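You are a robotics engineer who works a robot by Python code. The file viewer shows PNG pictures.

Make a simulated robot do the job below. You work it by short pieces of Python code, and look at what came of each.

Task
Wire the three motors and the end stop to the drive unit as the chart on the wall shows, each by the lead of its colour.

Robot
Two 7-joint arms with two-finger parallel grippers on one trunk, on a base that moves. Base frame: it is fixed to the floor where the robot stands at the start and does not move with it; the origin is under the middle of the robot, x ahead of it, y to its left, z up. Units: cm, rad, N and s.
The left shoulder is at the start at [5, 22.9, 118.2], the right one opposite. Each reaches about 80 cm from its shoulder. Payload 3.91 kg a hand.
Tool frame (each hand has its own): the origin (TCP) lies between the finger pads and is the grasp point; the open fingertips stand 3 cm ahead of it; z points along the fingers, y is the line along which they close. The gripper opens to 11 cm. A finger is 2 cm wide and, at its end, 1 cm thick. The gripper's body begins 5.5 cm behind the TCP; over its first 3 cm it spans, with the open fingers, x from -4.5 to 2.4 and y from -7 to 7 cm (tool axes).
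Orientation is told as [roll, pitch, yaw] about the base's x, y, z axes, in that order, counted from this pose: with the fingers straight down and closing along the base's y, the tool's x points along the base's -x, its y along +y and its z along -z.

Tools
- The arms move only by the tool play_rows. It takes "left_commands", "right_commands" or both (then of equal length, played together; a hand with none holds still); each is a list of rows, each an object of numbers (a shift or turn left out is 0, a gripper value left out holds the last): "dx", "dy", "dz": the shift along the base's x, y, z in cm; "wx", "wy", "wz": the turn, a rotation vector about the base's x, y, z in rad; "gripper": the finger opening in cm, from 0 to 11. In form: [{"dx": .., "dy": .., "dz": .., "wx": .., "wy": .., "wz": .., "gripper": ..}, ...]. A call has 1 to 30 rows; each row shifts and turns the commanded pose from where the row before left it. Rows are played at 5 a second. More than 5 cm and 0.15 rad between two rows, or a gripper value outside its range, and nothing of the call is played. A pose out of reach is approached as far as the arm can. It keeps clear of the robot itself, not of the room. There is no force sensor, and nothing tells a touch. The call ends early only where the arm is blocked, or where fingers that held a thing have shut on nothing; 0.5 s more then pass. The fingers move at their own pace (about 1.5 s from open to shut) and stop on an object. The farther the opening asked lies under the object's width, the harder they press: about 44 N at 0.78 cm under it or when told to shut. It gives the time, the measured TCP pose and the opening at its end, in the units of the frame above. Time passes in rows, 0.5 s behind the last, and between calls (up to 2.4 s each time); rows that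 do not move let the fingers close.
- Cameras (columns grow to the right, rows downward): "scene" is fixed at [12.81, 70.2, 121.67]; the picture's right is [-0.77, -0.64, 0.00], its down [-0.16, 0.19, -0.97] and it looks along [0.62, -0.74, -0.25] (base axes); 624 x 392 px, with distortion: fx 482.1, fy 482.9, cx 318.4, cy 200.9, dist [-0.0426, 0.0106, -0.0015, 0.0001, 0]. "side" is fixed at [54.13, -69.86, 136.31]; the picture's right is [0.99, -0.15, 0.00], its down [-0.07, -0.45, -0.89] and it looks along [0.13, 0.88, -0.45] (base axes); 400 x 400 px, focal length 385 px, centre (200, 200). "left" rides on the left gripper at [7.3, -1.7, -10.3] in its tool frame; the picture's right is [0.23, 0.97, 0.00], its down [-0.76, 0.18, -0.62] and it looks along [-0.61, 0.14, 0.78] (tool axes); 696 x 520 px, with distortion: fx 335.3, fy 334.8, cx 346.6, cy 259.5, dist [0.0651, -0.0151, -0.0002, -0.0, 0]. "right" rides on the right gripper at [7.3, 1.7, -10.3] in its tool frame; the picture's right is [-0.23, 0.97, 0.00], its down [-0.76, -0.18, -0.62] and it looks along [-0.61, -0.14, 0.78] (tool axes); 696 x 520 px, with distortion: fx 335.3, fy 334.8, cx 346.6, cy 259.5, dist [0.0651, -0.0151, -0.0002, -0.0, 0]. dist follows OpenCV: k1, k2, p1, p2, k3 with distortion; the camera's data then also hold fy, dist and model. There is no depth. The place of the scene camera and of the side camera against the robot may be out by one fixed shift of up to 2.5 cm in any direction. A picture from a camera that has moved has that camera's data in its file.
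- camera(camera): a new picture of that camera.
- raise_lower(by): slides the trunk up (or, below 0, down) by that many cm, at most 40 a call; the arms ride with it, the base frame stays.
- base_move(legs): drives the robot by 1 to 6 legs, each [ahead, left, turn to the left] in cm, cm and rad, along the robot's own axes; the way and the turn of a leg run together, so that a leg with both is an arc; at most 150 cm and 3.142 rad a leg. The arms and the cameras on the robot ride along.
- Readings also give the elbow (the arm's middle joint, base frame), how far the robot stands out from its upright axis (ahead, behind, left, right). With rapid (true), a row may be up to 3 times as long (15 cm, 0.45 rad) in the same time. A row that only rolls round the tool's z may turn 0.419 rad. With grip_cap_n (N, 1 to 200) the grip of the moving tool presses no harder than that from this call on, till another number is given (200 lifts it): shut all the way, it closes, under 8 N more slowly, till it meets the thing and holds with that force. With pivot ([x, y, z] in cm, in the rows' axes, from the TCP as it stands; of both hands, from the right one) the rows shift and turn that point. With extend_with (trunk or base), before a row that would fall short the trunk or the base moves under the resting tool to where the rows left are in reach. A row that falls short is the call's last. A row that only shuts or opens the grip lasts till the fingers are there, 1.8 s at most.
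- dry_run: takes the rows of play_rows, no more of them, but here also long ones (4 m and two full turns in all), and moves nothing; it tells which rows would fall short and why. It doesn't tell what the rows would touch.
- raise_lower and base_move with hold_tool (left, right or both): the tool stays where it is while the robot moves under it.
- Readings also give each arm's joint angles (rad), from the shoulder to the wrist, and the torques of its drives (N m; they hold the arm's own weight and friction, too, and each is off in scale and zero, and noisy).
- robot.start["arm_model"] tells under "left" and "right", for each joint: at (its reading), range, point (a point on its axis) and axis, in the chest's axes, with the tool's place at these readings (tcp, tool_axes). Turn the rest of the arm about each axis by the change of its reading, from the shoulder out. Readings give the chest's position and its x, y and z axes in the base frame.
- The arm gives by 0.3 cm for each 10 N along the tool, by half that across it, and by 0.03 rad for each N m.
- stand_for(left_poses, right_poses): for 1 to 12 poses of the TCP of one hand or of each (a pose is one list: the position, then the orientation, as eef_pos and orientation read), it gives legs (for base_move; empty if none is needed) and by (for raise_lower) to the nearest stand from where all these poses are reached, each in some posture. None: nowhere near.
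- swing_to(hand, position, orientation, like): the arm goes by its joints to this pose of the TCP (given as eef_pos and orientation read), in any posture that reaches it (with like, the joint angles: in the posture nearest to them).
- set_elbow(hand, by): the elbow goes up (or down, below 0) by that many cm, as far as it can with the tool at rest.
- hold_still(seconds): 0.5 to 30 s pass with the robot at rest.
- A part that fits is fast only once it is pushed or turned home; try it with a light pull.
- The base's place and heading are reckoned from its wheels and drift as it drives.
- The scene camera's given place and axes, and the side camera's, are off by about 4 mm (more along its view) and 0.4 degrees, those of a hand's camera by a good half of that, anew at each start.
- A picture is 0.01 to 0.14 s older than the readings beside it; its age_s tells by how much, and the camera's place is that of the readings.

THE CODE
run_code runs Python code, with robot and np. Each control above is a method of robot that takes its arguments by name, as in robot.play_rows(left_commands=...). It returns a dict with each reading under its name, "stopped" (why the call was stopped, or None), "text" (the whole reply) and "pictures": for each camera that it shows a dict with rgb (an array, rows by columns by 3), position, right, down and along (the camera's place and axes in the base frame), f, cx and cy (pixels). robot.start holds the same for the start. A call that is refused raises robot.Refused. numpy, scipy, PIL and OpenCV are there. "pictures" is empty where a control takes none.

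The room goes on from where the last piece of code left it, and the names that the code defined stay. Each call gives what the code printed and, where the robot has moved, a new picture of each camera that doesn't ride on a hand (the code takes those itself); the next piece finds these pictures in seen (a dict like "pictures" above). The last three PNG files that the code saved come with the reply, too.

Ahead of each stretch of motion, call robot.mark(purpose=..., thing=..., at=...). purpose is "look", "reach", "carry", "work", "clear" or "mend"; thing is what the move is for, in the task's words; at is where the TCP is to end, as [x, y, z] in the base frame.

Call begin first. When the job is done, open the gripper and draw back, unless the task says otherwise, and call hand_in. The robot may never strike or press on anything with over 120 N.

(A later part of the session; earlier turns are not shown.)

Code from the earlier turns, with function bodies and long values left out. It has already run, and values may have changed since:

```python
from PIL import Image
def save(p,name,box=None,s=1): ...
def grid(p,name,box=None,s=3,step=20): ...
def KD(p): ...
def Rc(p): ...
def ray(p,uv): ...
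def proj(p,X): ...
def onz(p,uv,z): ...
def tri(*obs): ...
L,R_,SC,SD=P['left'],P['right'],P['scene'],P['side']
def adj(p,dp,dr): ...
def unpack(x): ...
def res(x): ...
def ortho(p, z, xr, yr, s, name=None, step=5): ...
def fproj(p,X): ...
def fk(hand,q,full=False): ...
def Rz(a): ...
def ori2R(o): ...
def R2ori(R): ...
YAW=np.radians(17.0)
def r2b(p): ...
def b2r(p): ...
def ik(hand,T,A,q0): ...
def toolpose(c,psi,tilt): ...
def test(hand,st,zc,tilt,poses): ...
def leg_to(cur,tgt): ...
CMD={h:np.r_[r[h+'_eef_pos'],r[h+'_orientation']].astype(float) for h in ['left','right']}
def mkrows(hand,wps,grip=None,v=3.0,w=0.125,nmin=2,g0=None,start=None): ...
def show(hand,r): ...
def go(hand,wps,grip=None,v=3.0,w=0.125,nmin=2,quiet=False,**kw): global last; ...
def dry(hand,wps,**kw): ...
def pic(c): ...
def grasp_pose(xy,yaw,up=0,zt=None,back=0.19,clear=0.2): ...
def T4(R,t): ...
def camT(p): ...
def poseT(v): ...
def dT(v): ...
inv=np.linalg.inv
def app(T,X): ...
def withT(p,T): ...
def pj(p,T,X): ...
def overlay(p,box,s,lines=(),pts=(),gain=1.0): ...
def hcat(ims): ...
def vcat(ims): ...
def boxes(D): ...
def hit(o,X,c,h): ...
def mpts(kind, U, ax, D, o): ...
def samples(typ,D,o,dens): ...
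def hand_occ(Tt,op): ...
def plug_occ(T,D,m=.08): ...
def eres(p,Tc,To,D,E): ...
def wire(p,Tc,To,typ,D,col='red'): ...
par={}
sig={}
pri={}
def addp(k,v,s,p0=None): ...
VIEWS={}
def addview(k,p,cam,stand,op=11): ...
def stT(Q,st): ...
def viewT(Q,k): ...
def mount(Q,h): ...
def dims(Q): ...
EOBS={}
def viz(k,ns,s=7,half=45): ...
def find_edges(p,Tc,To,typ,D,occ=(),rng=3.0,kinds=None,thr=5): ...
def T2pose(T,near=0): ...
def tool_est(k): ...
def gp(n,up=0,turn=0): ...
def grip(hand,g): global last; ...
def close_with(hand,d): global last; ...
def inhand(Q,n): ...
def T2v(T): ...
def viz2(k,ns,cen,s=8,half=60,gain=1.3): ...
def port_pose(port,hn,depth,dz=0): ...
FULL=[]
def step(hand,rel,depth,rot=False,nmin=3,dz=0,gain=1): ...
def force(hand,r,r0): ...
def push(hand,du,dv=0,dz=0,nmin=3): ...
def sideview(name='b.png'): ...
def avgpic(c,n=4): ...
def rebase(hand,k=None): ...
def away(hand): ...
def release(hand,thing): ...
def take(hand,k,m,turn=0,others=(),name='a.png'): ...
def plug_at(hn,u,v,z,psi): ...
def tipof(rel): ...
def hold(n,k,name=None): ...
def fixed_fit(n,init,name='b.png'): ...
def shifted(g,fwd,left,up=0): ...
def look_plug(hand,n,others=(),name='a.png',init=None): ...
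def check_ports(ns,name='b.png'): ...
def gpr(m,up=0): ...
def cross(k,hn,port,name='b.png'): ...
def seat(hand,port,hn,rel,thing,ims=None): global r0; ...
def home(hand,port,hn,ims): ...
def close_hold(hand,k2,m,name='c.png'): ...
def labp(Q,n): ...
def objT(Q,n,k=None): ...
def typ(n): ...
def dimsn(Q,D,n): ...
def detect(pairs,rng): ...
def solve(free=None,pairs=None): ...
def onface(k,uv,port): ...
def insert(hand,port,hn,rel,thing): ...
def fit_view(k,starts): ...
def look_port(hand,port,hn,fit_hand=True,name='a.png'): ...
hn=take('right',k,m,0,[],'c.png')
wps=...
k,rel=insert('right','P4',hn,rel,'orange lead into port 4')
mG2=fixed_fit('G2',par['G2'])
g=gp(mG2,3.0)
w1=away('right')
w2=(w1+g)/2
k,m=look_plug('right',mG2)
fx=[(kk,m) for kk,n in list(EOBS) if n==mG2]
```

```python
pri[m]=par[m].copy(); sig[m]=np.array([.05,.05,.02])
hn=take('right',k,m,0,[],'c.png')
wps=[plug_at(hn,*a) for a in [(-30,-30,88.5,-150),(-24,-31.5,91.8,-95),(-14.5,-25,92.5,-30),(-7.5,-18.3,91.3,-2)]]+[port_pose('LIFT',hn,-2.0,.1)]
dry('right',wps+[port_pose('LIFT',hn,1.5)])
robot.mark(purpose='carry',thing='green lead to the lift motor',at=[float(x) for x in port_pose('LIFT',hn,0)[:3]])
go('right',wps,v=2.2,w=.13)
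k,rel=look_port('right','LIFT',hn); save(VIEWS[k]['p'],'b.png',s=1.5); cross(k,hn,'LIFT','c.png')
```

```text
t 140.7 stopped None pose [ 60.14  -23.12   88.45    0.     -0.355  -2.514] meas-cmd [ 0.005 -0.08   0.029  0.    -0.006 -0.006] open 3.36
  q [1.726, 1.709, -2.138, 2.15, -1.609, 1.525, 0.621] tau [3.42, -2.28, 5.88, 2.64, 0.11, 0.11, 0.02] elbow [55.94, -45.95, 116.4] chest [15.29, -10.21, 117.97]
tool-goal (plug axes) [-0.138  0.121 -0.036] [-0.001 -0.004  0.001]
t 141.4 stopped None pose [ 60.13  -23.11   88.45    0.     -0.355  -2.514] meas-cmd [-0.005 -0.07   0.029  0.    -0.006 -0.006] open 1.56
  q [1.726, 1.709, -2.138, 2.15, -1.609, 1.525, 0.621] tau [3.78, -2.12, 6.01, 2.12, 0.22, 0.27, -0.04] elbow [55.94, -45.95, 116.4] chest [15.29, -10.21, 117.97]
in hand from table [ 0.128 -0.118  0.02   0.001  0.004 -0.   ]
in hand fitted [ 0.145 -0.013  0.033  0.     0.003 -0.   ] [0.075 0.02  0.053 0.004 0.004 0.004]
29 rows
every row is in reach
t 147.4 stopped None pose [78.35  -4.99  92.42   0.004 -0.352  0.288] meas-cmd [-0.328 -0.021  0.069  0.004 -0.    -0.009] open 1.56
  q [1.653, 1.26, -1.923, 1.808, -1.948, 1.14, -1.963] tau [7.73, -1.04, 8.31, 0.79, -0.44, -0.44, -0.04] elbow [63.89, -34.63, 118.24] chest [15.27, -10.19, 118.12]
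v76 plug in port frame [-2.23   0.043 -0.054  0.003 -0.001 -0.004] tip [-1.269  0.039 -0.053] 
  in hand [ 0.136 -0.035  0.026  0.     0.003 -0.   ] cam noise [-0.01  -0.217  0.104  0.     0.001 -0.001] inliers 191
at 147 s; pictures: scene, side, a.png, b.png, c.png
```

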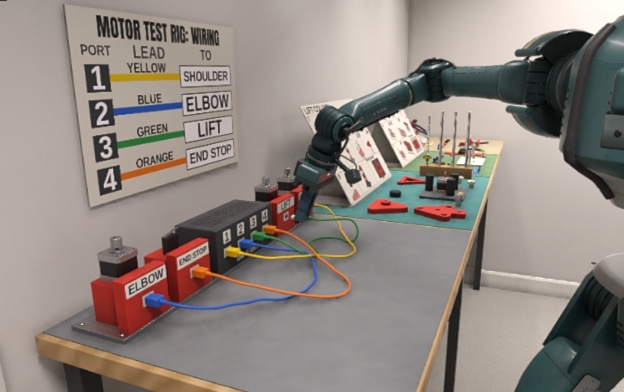

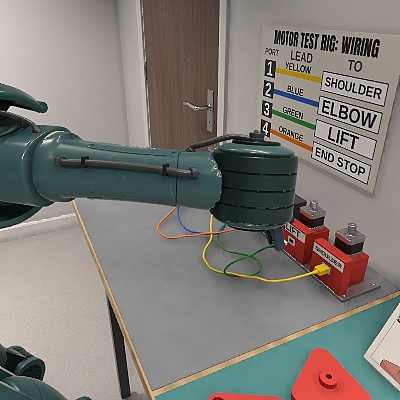

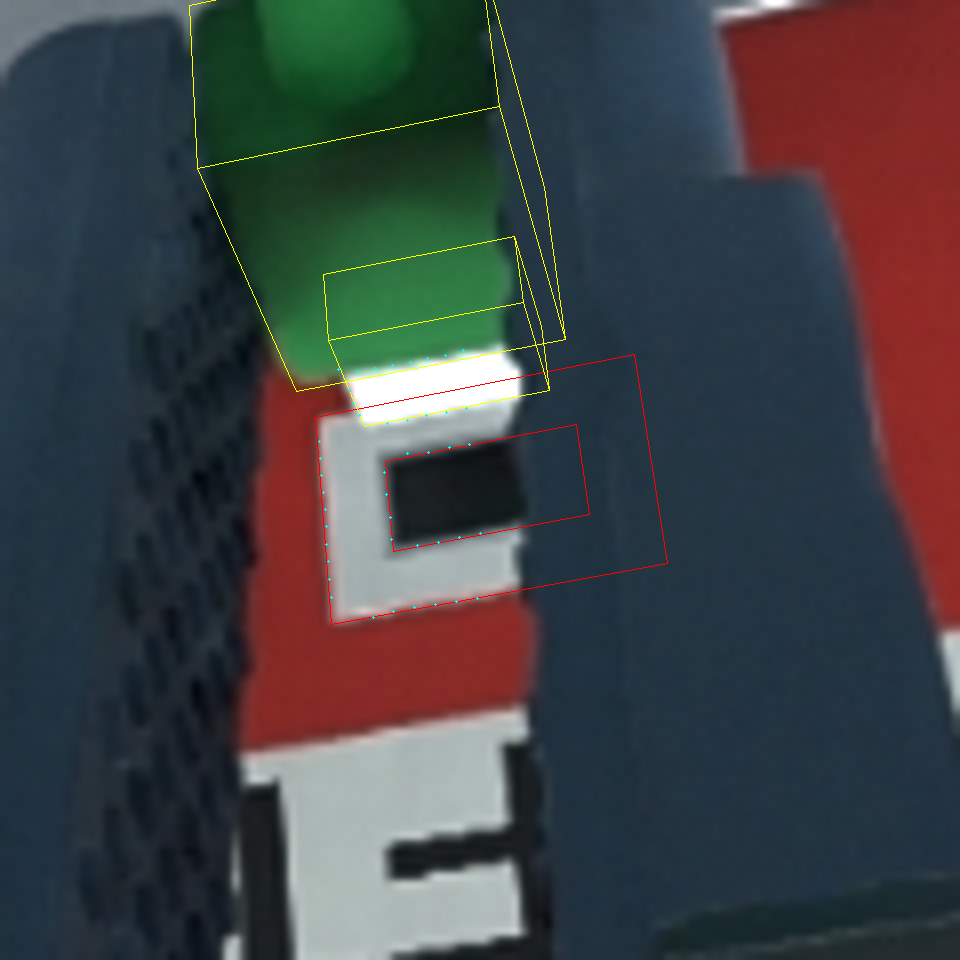

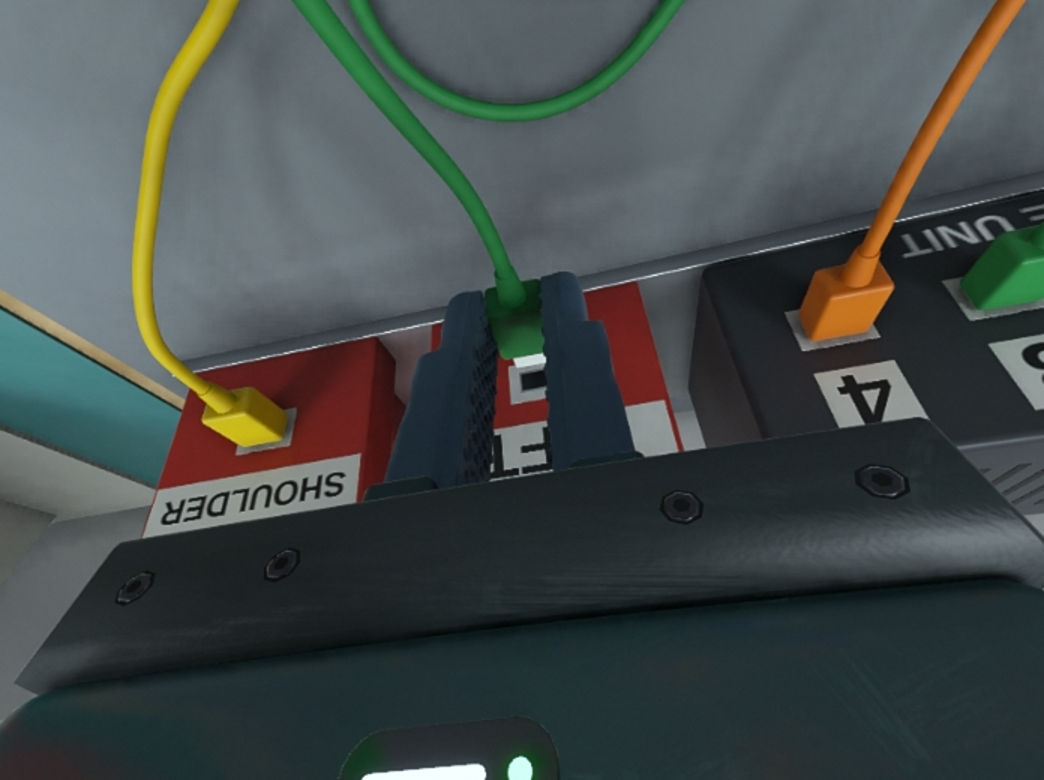

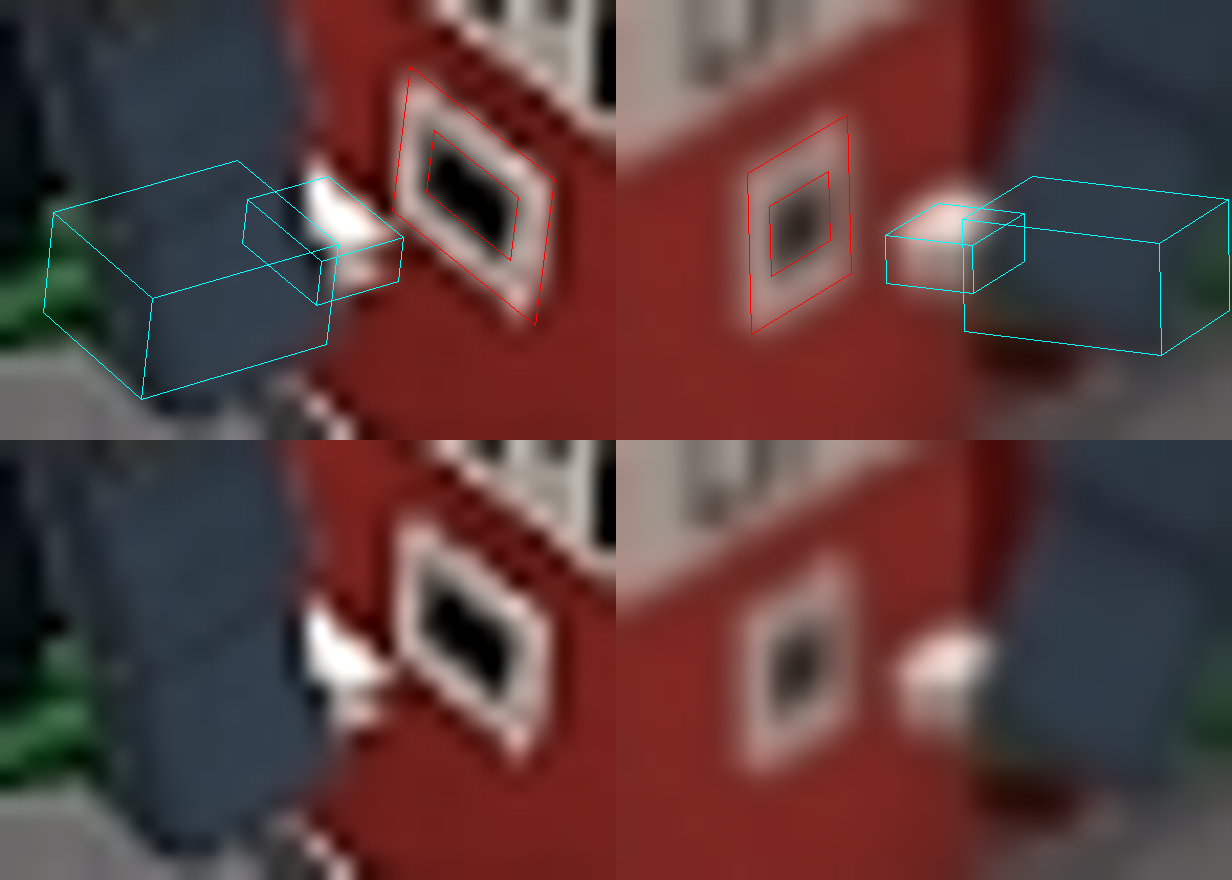

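```python
pri[hn][2]=.068; sig[hn][2]=.015; pri[hn][0]=.07; solve([hn],[(k,hn)]); rel=inv(objT(par,'LIFT'))@objT(par,hn,k)
k,rel=insert('right','LIFT',hn,rel,'green lead into the lift motor')
```

```text
t 148.3 stopped None pose [79.42  -4.74  92.39   0.004 -0.352  0.288] meas-cmd [-0.31  -0.049  0.029  0.004 -0.    -0.009] open 1.56
  q [1.649, 1.241, -1.918, 1.758, -1.929, 1.127, -1.997] tau [8.3, -1.41, 8.05, 0.84, -0.4, -0.41, 0.03] elbow [64.25, -34.1, 118.42] chest [15.28, -10.18, 118.12]
v77 plug in port frame [-1.114  0.022 -0.02   0.003 -0.    -0.004] tip [-0.153  0.018 -0.02 ] 
  in hand [ 0.08  -0.021  0.069 -0.     0.002 -0.   ] cam noise [-0.066 -0.224  0.035  0.     0.    -0.001] inliers 196
t 149.2 stopped None pose [80.24  -4.51  92.41   0.001 -0.346  0.289] meas-cmd [-0.176 -0.018  0.037  0.001  0.006 -0.008] open 1.56
  q [1.644, 1.227, -1.915, 1.724, -1.909, 1.126, -2.019] tau [9.71, -0.41, 9.09, -0.69, -1.52, -1.01, -0.02] elbow [64.26, -33.83, 118.35] chest [15.19, -10.17, 118.05]
force [ 5.995 -0.484  0.142]
v78 plug in port frame [-0.575 -0.002 -0.041  0.002  0.006 -0.004] tip [ 0.387 -0.007 -0.047] 
  in hand [ 0.08  -0.021  0.069 -0.     0.002 -0.   ] cam noise [-0.119 -0.265  0.007  0.001  0.002 -0.002] inliers 197
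t 150.5 stopped None pose [80.73  -4.46  92.5    0.    -0.329  0.294] meas-cmd [-0.929 -0.348  0.127  0.     0.023 -0.003] open 1.56
  q [1.682, 1.203, -1.96, 1.679, -1.862, 1.114, -2.056] tau [12.81, -0.07, 11.09, -5.21, -4.12, -2.37, 0.05] elbow [64.25, -32.76, 118.64] chest [15.2, -10.22, 118.07]
force [21.847 -0.899 -1.724]
v79 plug in port frame [ 0.058 -0.014 -0.04   0.     0.022 -0.001] tip [ 1.019 -0.015 -0.062] 
  in hand [ 0.08  -0.021  0.069 -0.     0.002 -0.   ] cam noise [-0.045 -0.256  0.152  0.001  0.002 -0.   ] inliers 207
t 151.4 stopped None pose [80.64  -4.49  92.4    0.005 -0.356  0.292] meas-cmd [ 0.045 -0.053  0.027  0.005 -0.004 -0.005] open 1.56
  q [1.682, 1.222, -1.958, 1.716, -1.904, 1.103, -2.026] tau [8.77, 0.0, 7.79, 1.34, 0.02, 0.4, 0.15] elbow [64.28, -33.41, 118.67] chest [15.42, -10.19, 118.1]
pull force [-5.287 -2.938  4.13 ]
v80 plug in port frame [ 0.059 -0.021 -0.048  0.004 -0.004  0.002] tip [ 1.021 -0.02  -0.045] 
  in hand [ 0.08  -0.021  0.069 -0.     0.002 -0.   ] cam noise [-0.04  -0.177  0.113  0.     0.    -0.002] inliers 208
DEPTH pressed 0.058 pulled 0.059
at 151 s; pictures: scene, side, a.png
```

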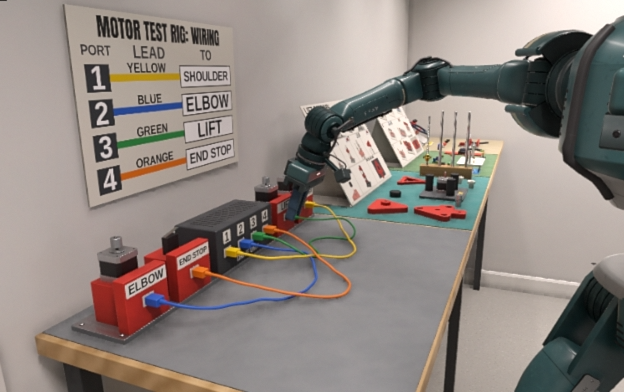

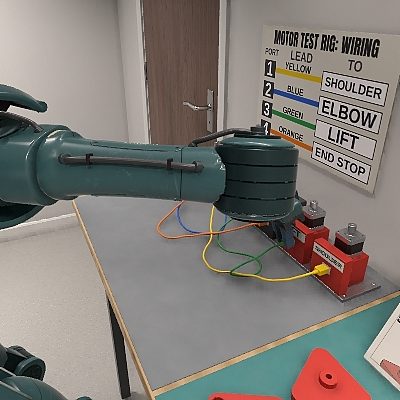

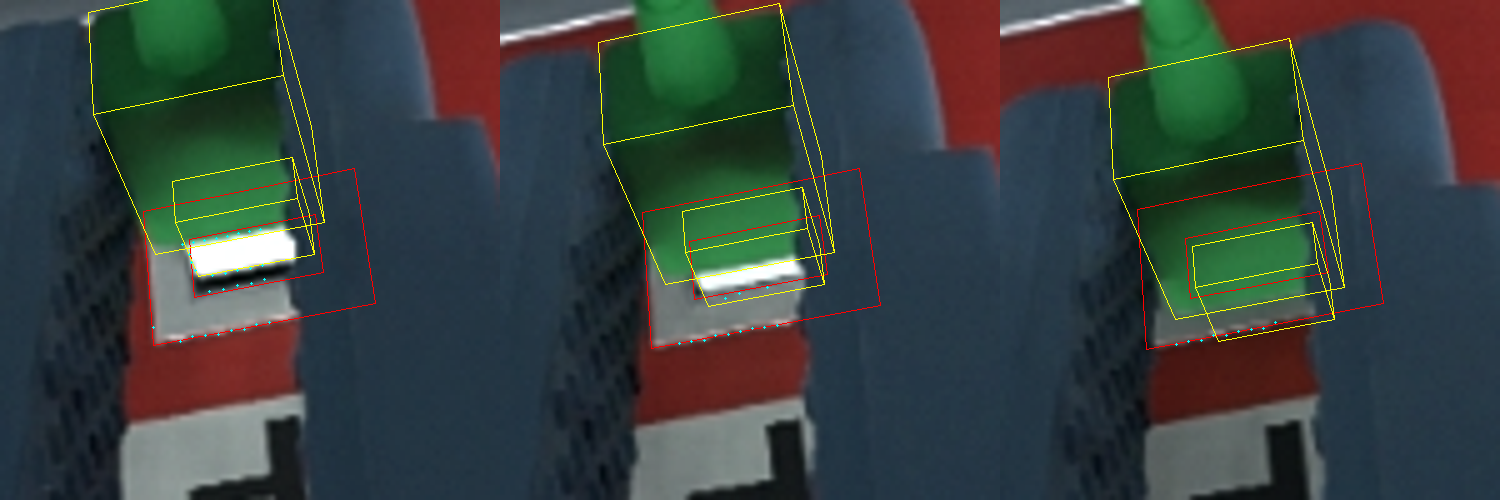

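```python
FULL.append('LIFT')
park=np.r_[r2b((-25,-2,113)),0,-.25,YAW+.1]; w1=away('right')
dry('right',[w1,park])
robot.mark(purpose='clear',thing='green lead',at=[float(x) for x in park[:3]])
grip('right',3.4)
rows,S=mkrows('right',[w1,park],v=2.8)
for i,row in enumerate(rows):
    if S[i,2]>96: row['gripper']=11.0
last=robot.play_rows(right_commands=rows); CMD['right']=S[-1].copy(); show('right',last)
check_ports(['ELBOW','STOP','P1','P2'],'a.png'); check_ports(['P3','P4','LIFT','SHOULDER'],'b.png')
vcat([Image.open('a.png'),Image.open('b.png')]).save('a.png')
Image.fromarray(pic('right')['rgb'][:340]).rotate(180).resize((1392,680),Image.BICUBIC).save('b.png')
sc=avgpic('scene'); vcat([overlay(sc,(60,90,510,350),3),overlay(SC,(60,90,510,230),3)]).save('c.png')
```

```text
13 rows
every row is in reach
t 152.6 stopped None pose [80.39  -4.55  92.52   0.005 -0.356  0.292] meas-cmd [-0.205 -0.113  0.147  0.005 -0.004 -0.005] open 3.36
  q [1.684, 1.225, -1.958, 1.723, -1.906, 1.107, -2.023] tau [8.62, -2.02, 8.02, 0.42, -0.45, -0.24, 0.04] elbow [64.28, -33.64, 118.69] chest [15.43, -10.22, 118.03]
t 155.9 stopped None pose [ 54.97    2.74  112.88    0.003  -0.249   0.395] meas-cmd [-0.037 -0.018 -0.12   0.003  0.001 -0.002] open 10.99
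  q [2.098, 0.902, -1.658, 2.204, -1.363, 1.67, -1.452] tau [8.28, -2.57, 6.58, -2.04, -0.14, -0.09, -0.07] elbow [64.45, -25.94, 128.37] chest [15.29, -10.27, 117.96]
at 156 s; pictures: scene, side, a.png, b.png, c.png
```

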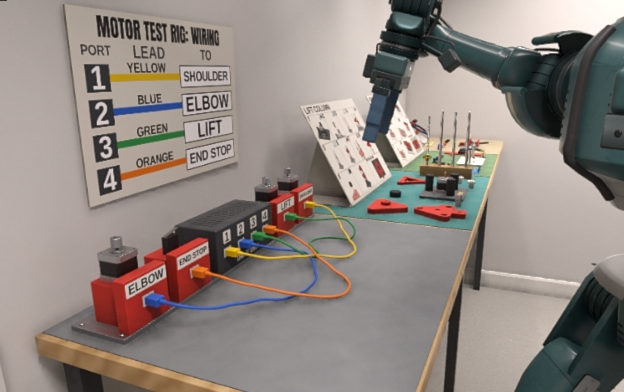

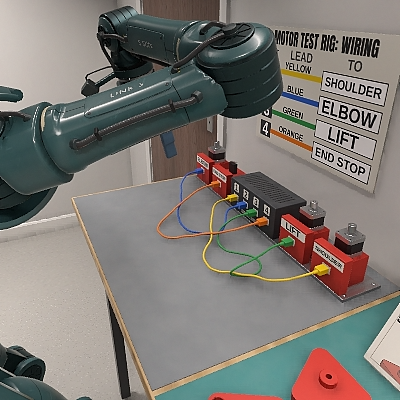

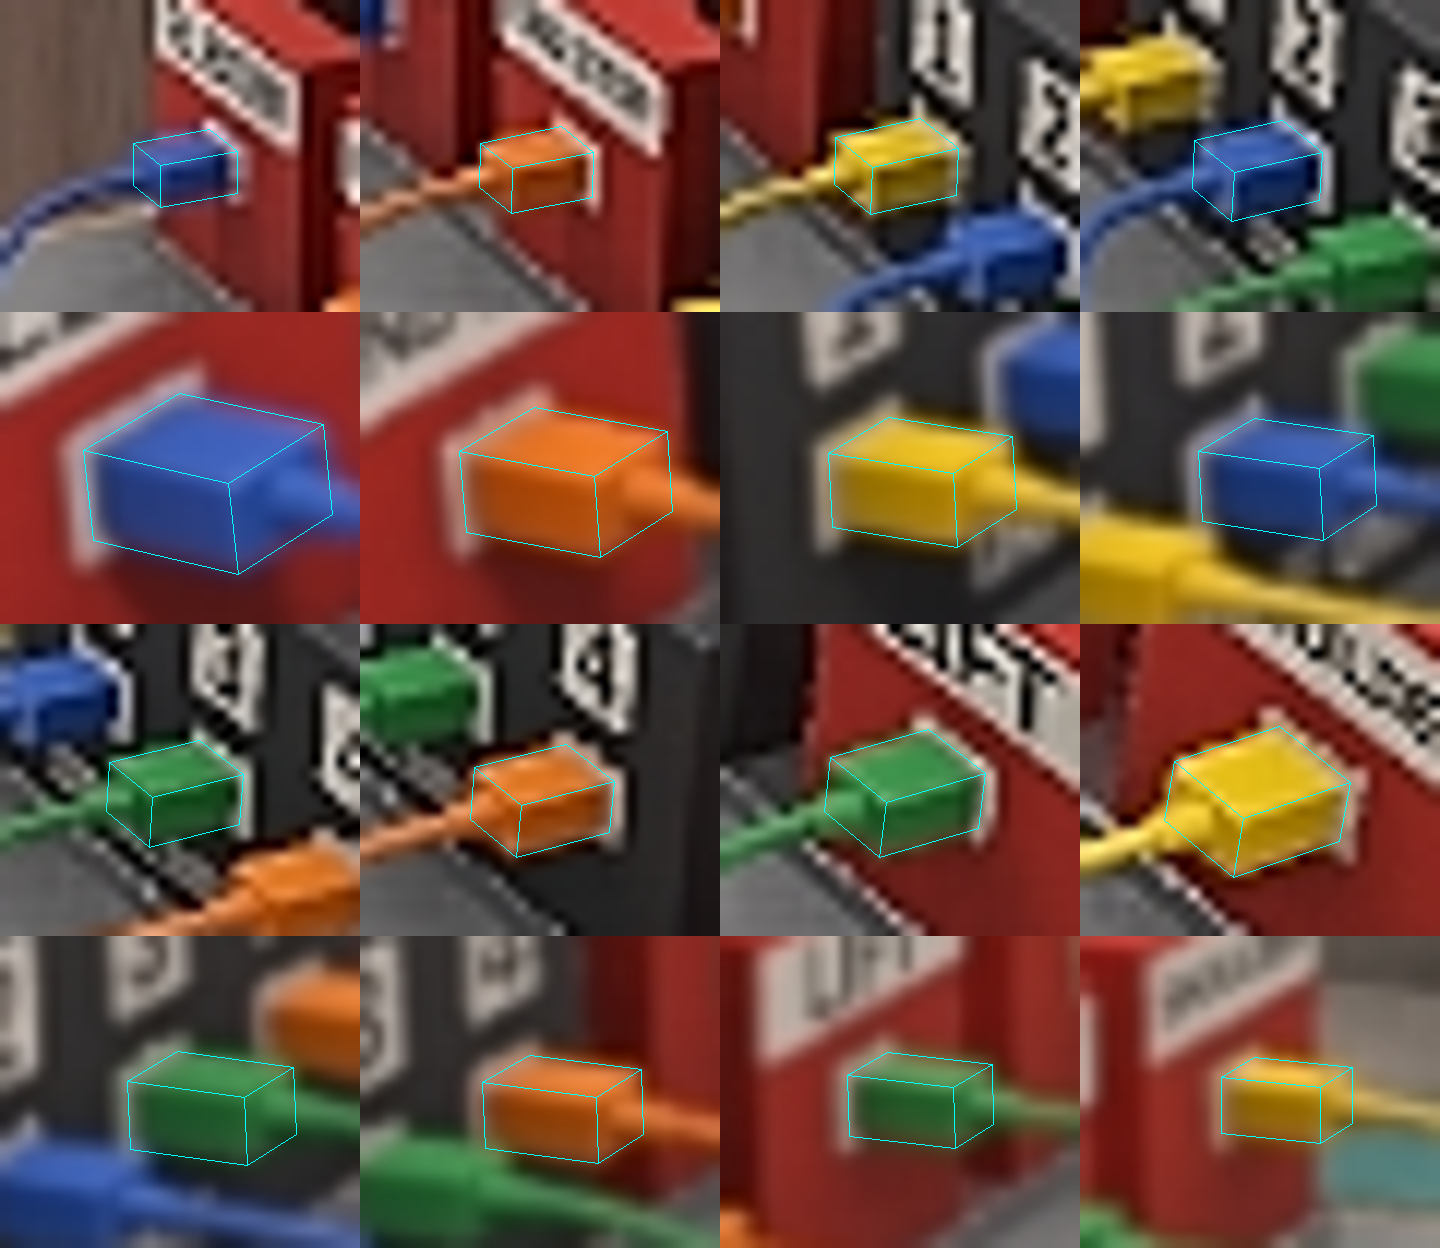

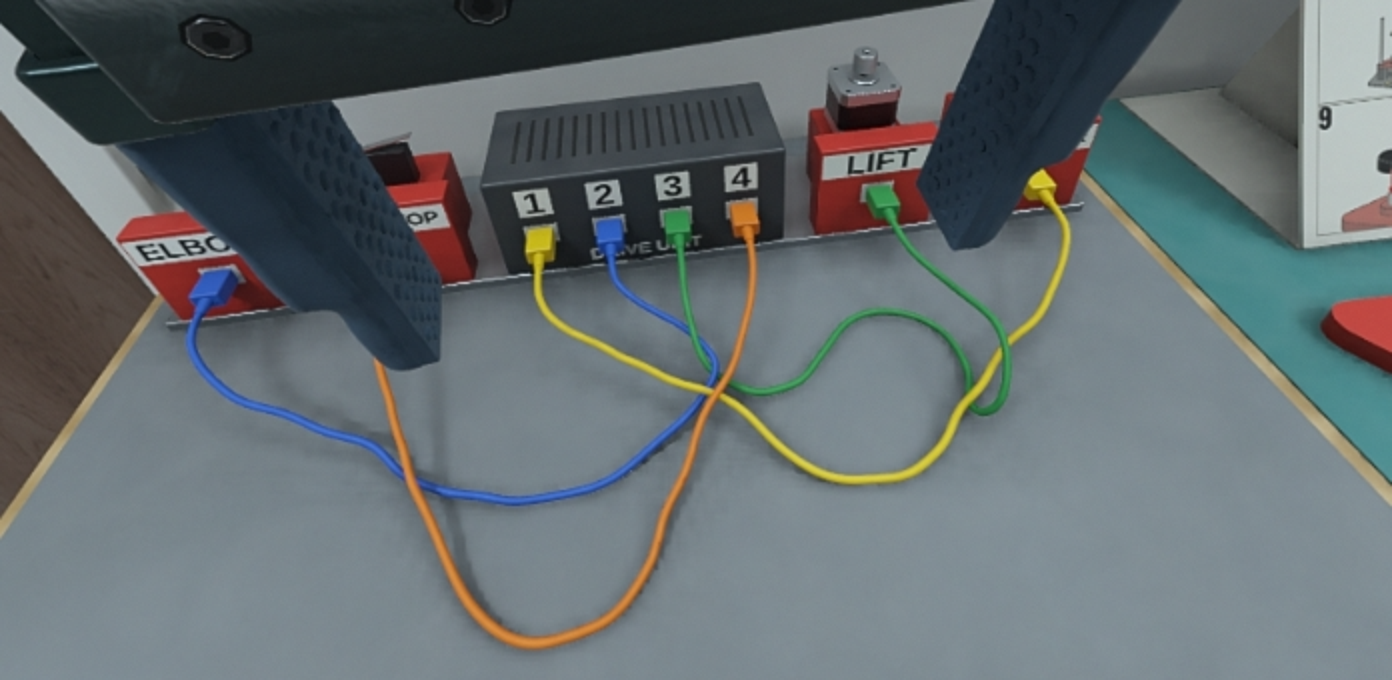

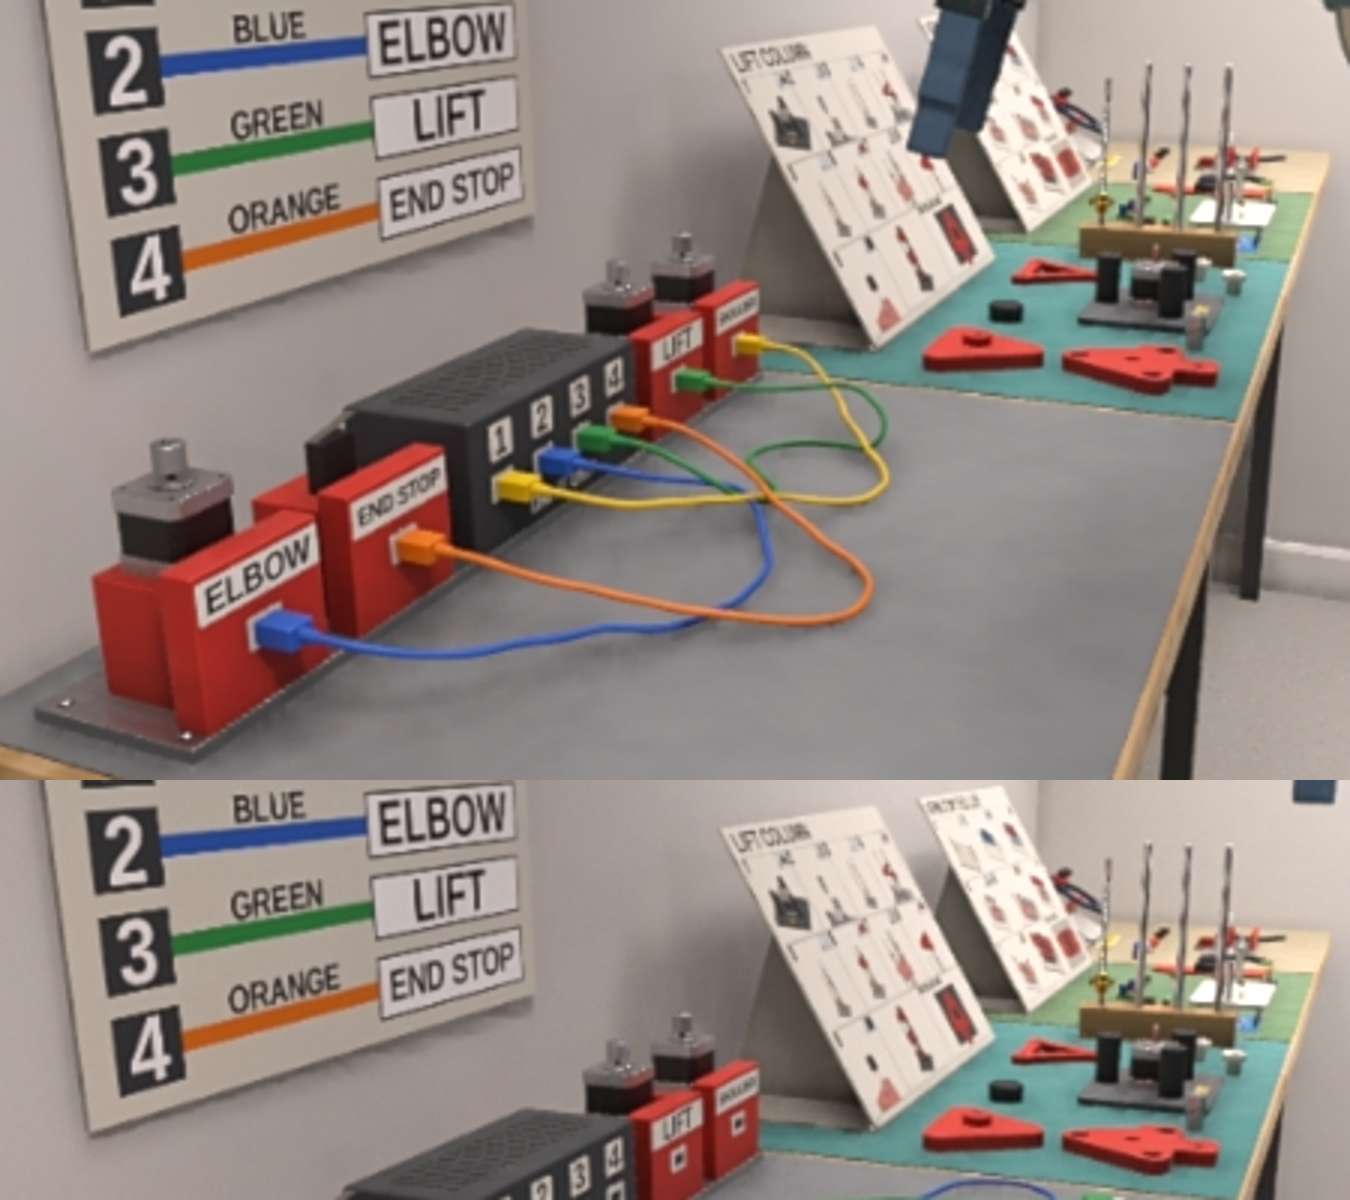

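Request:
hand_in()

```text
Handed in.
```

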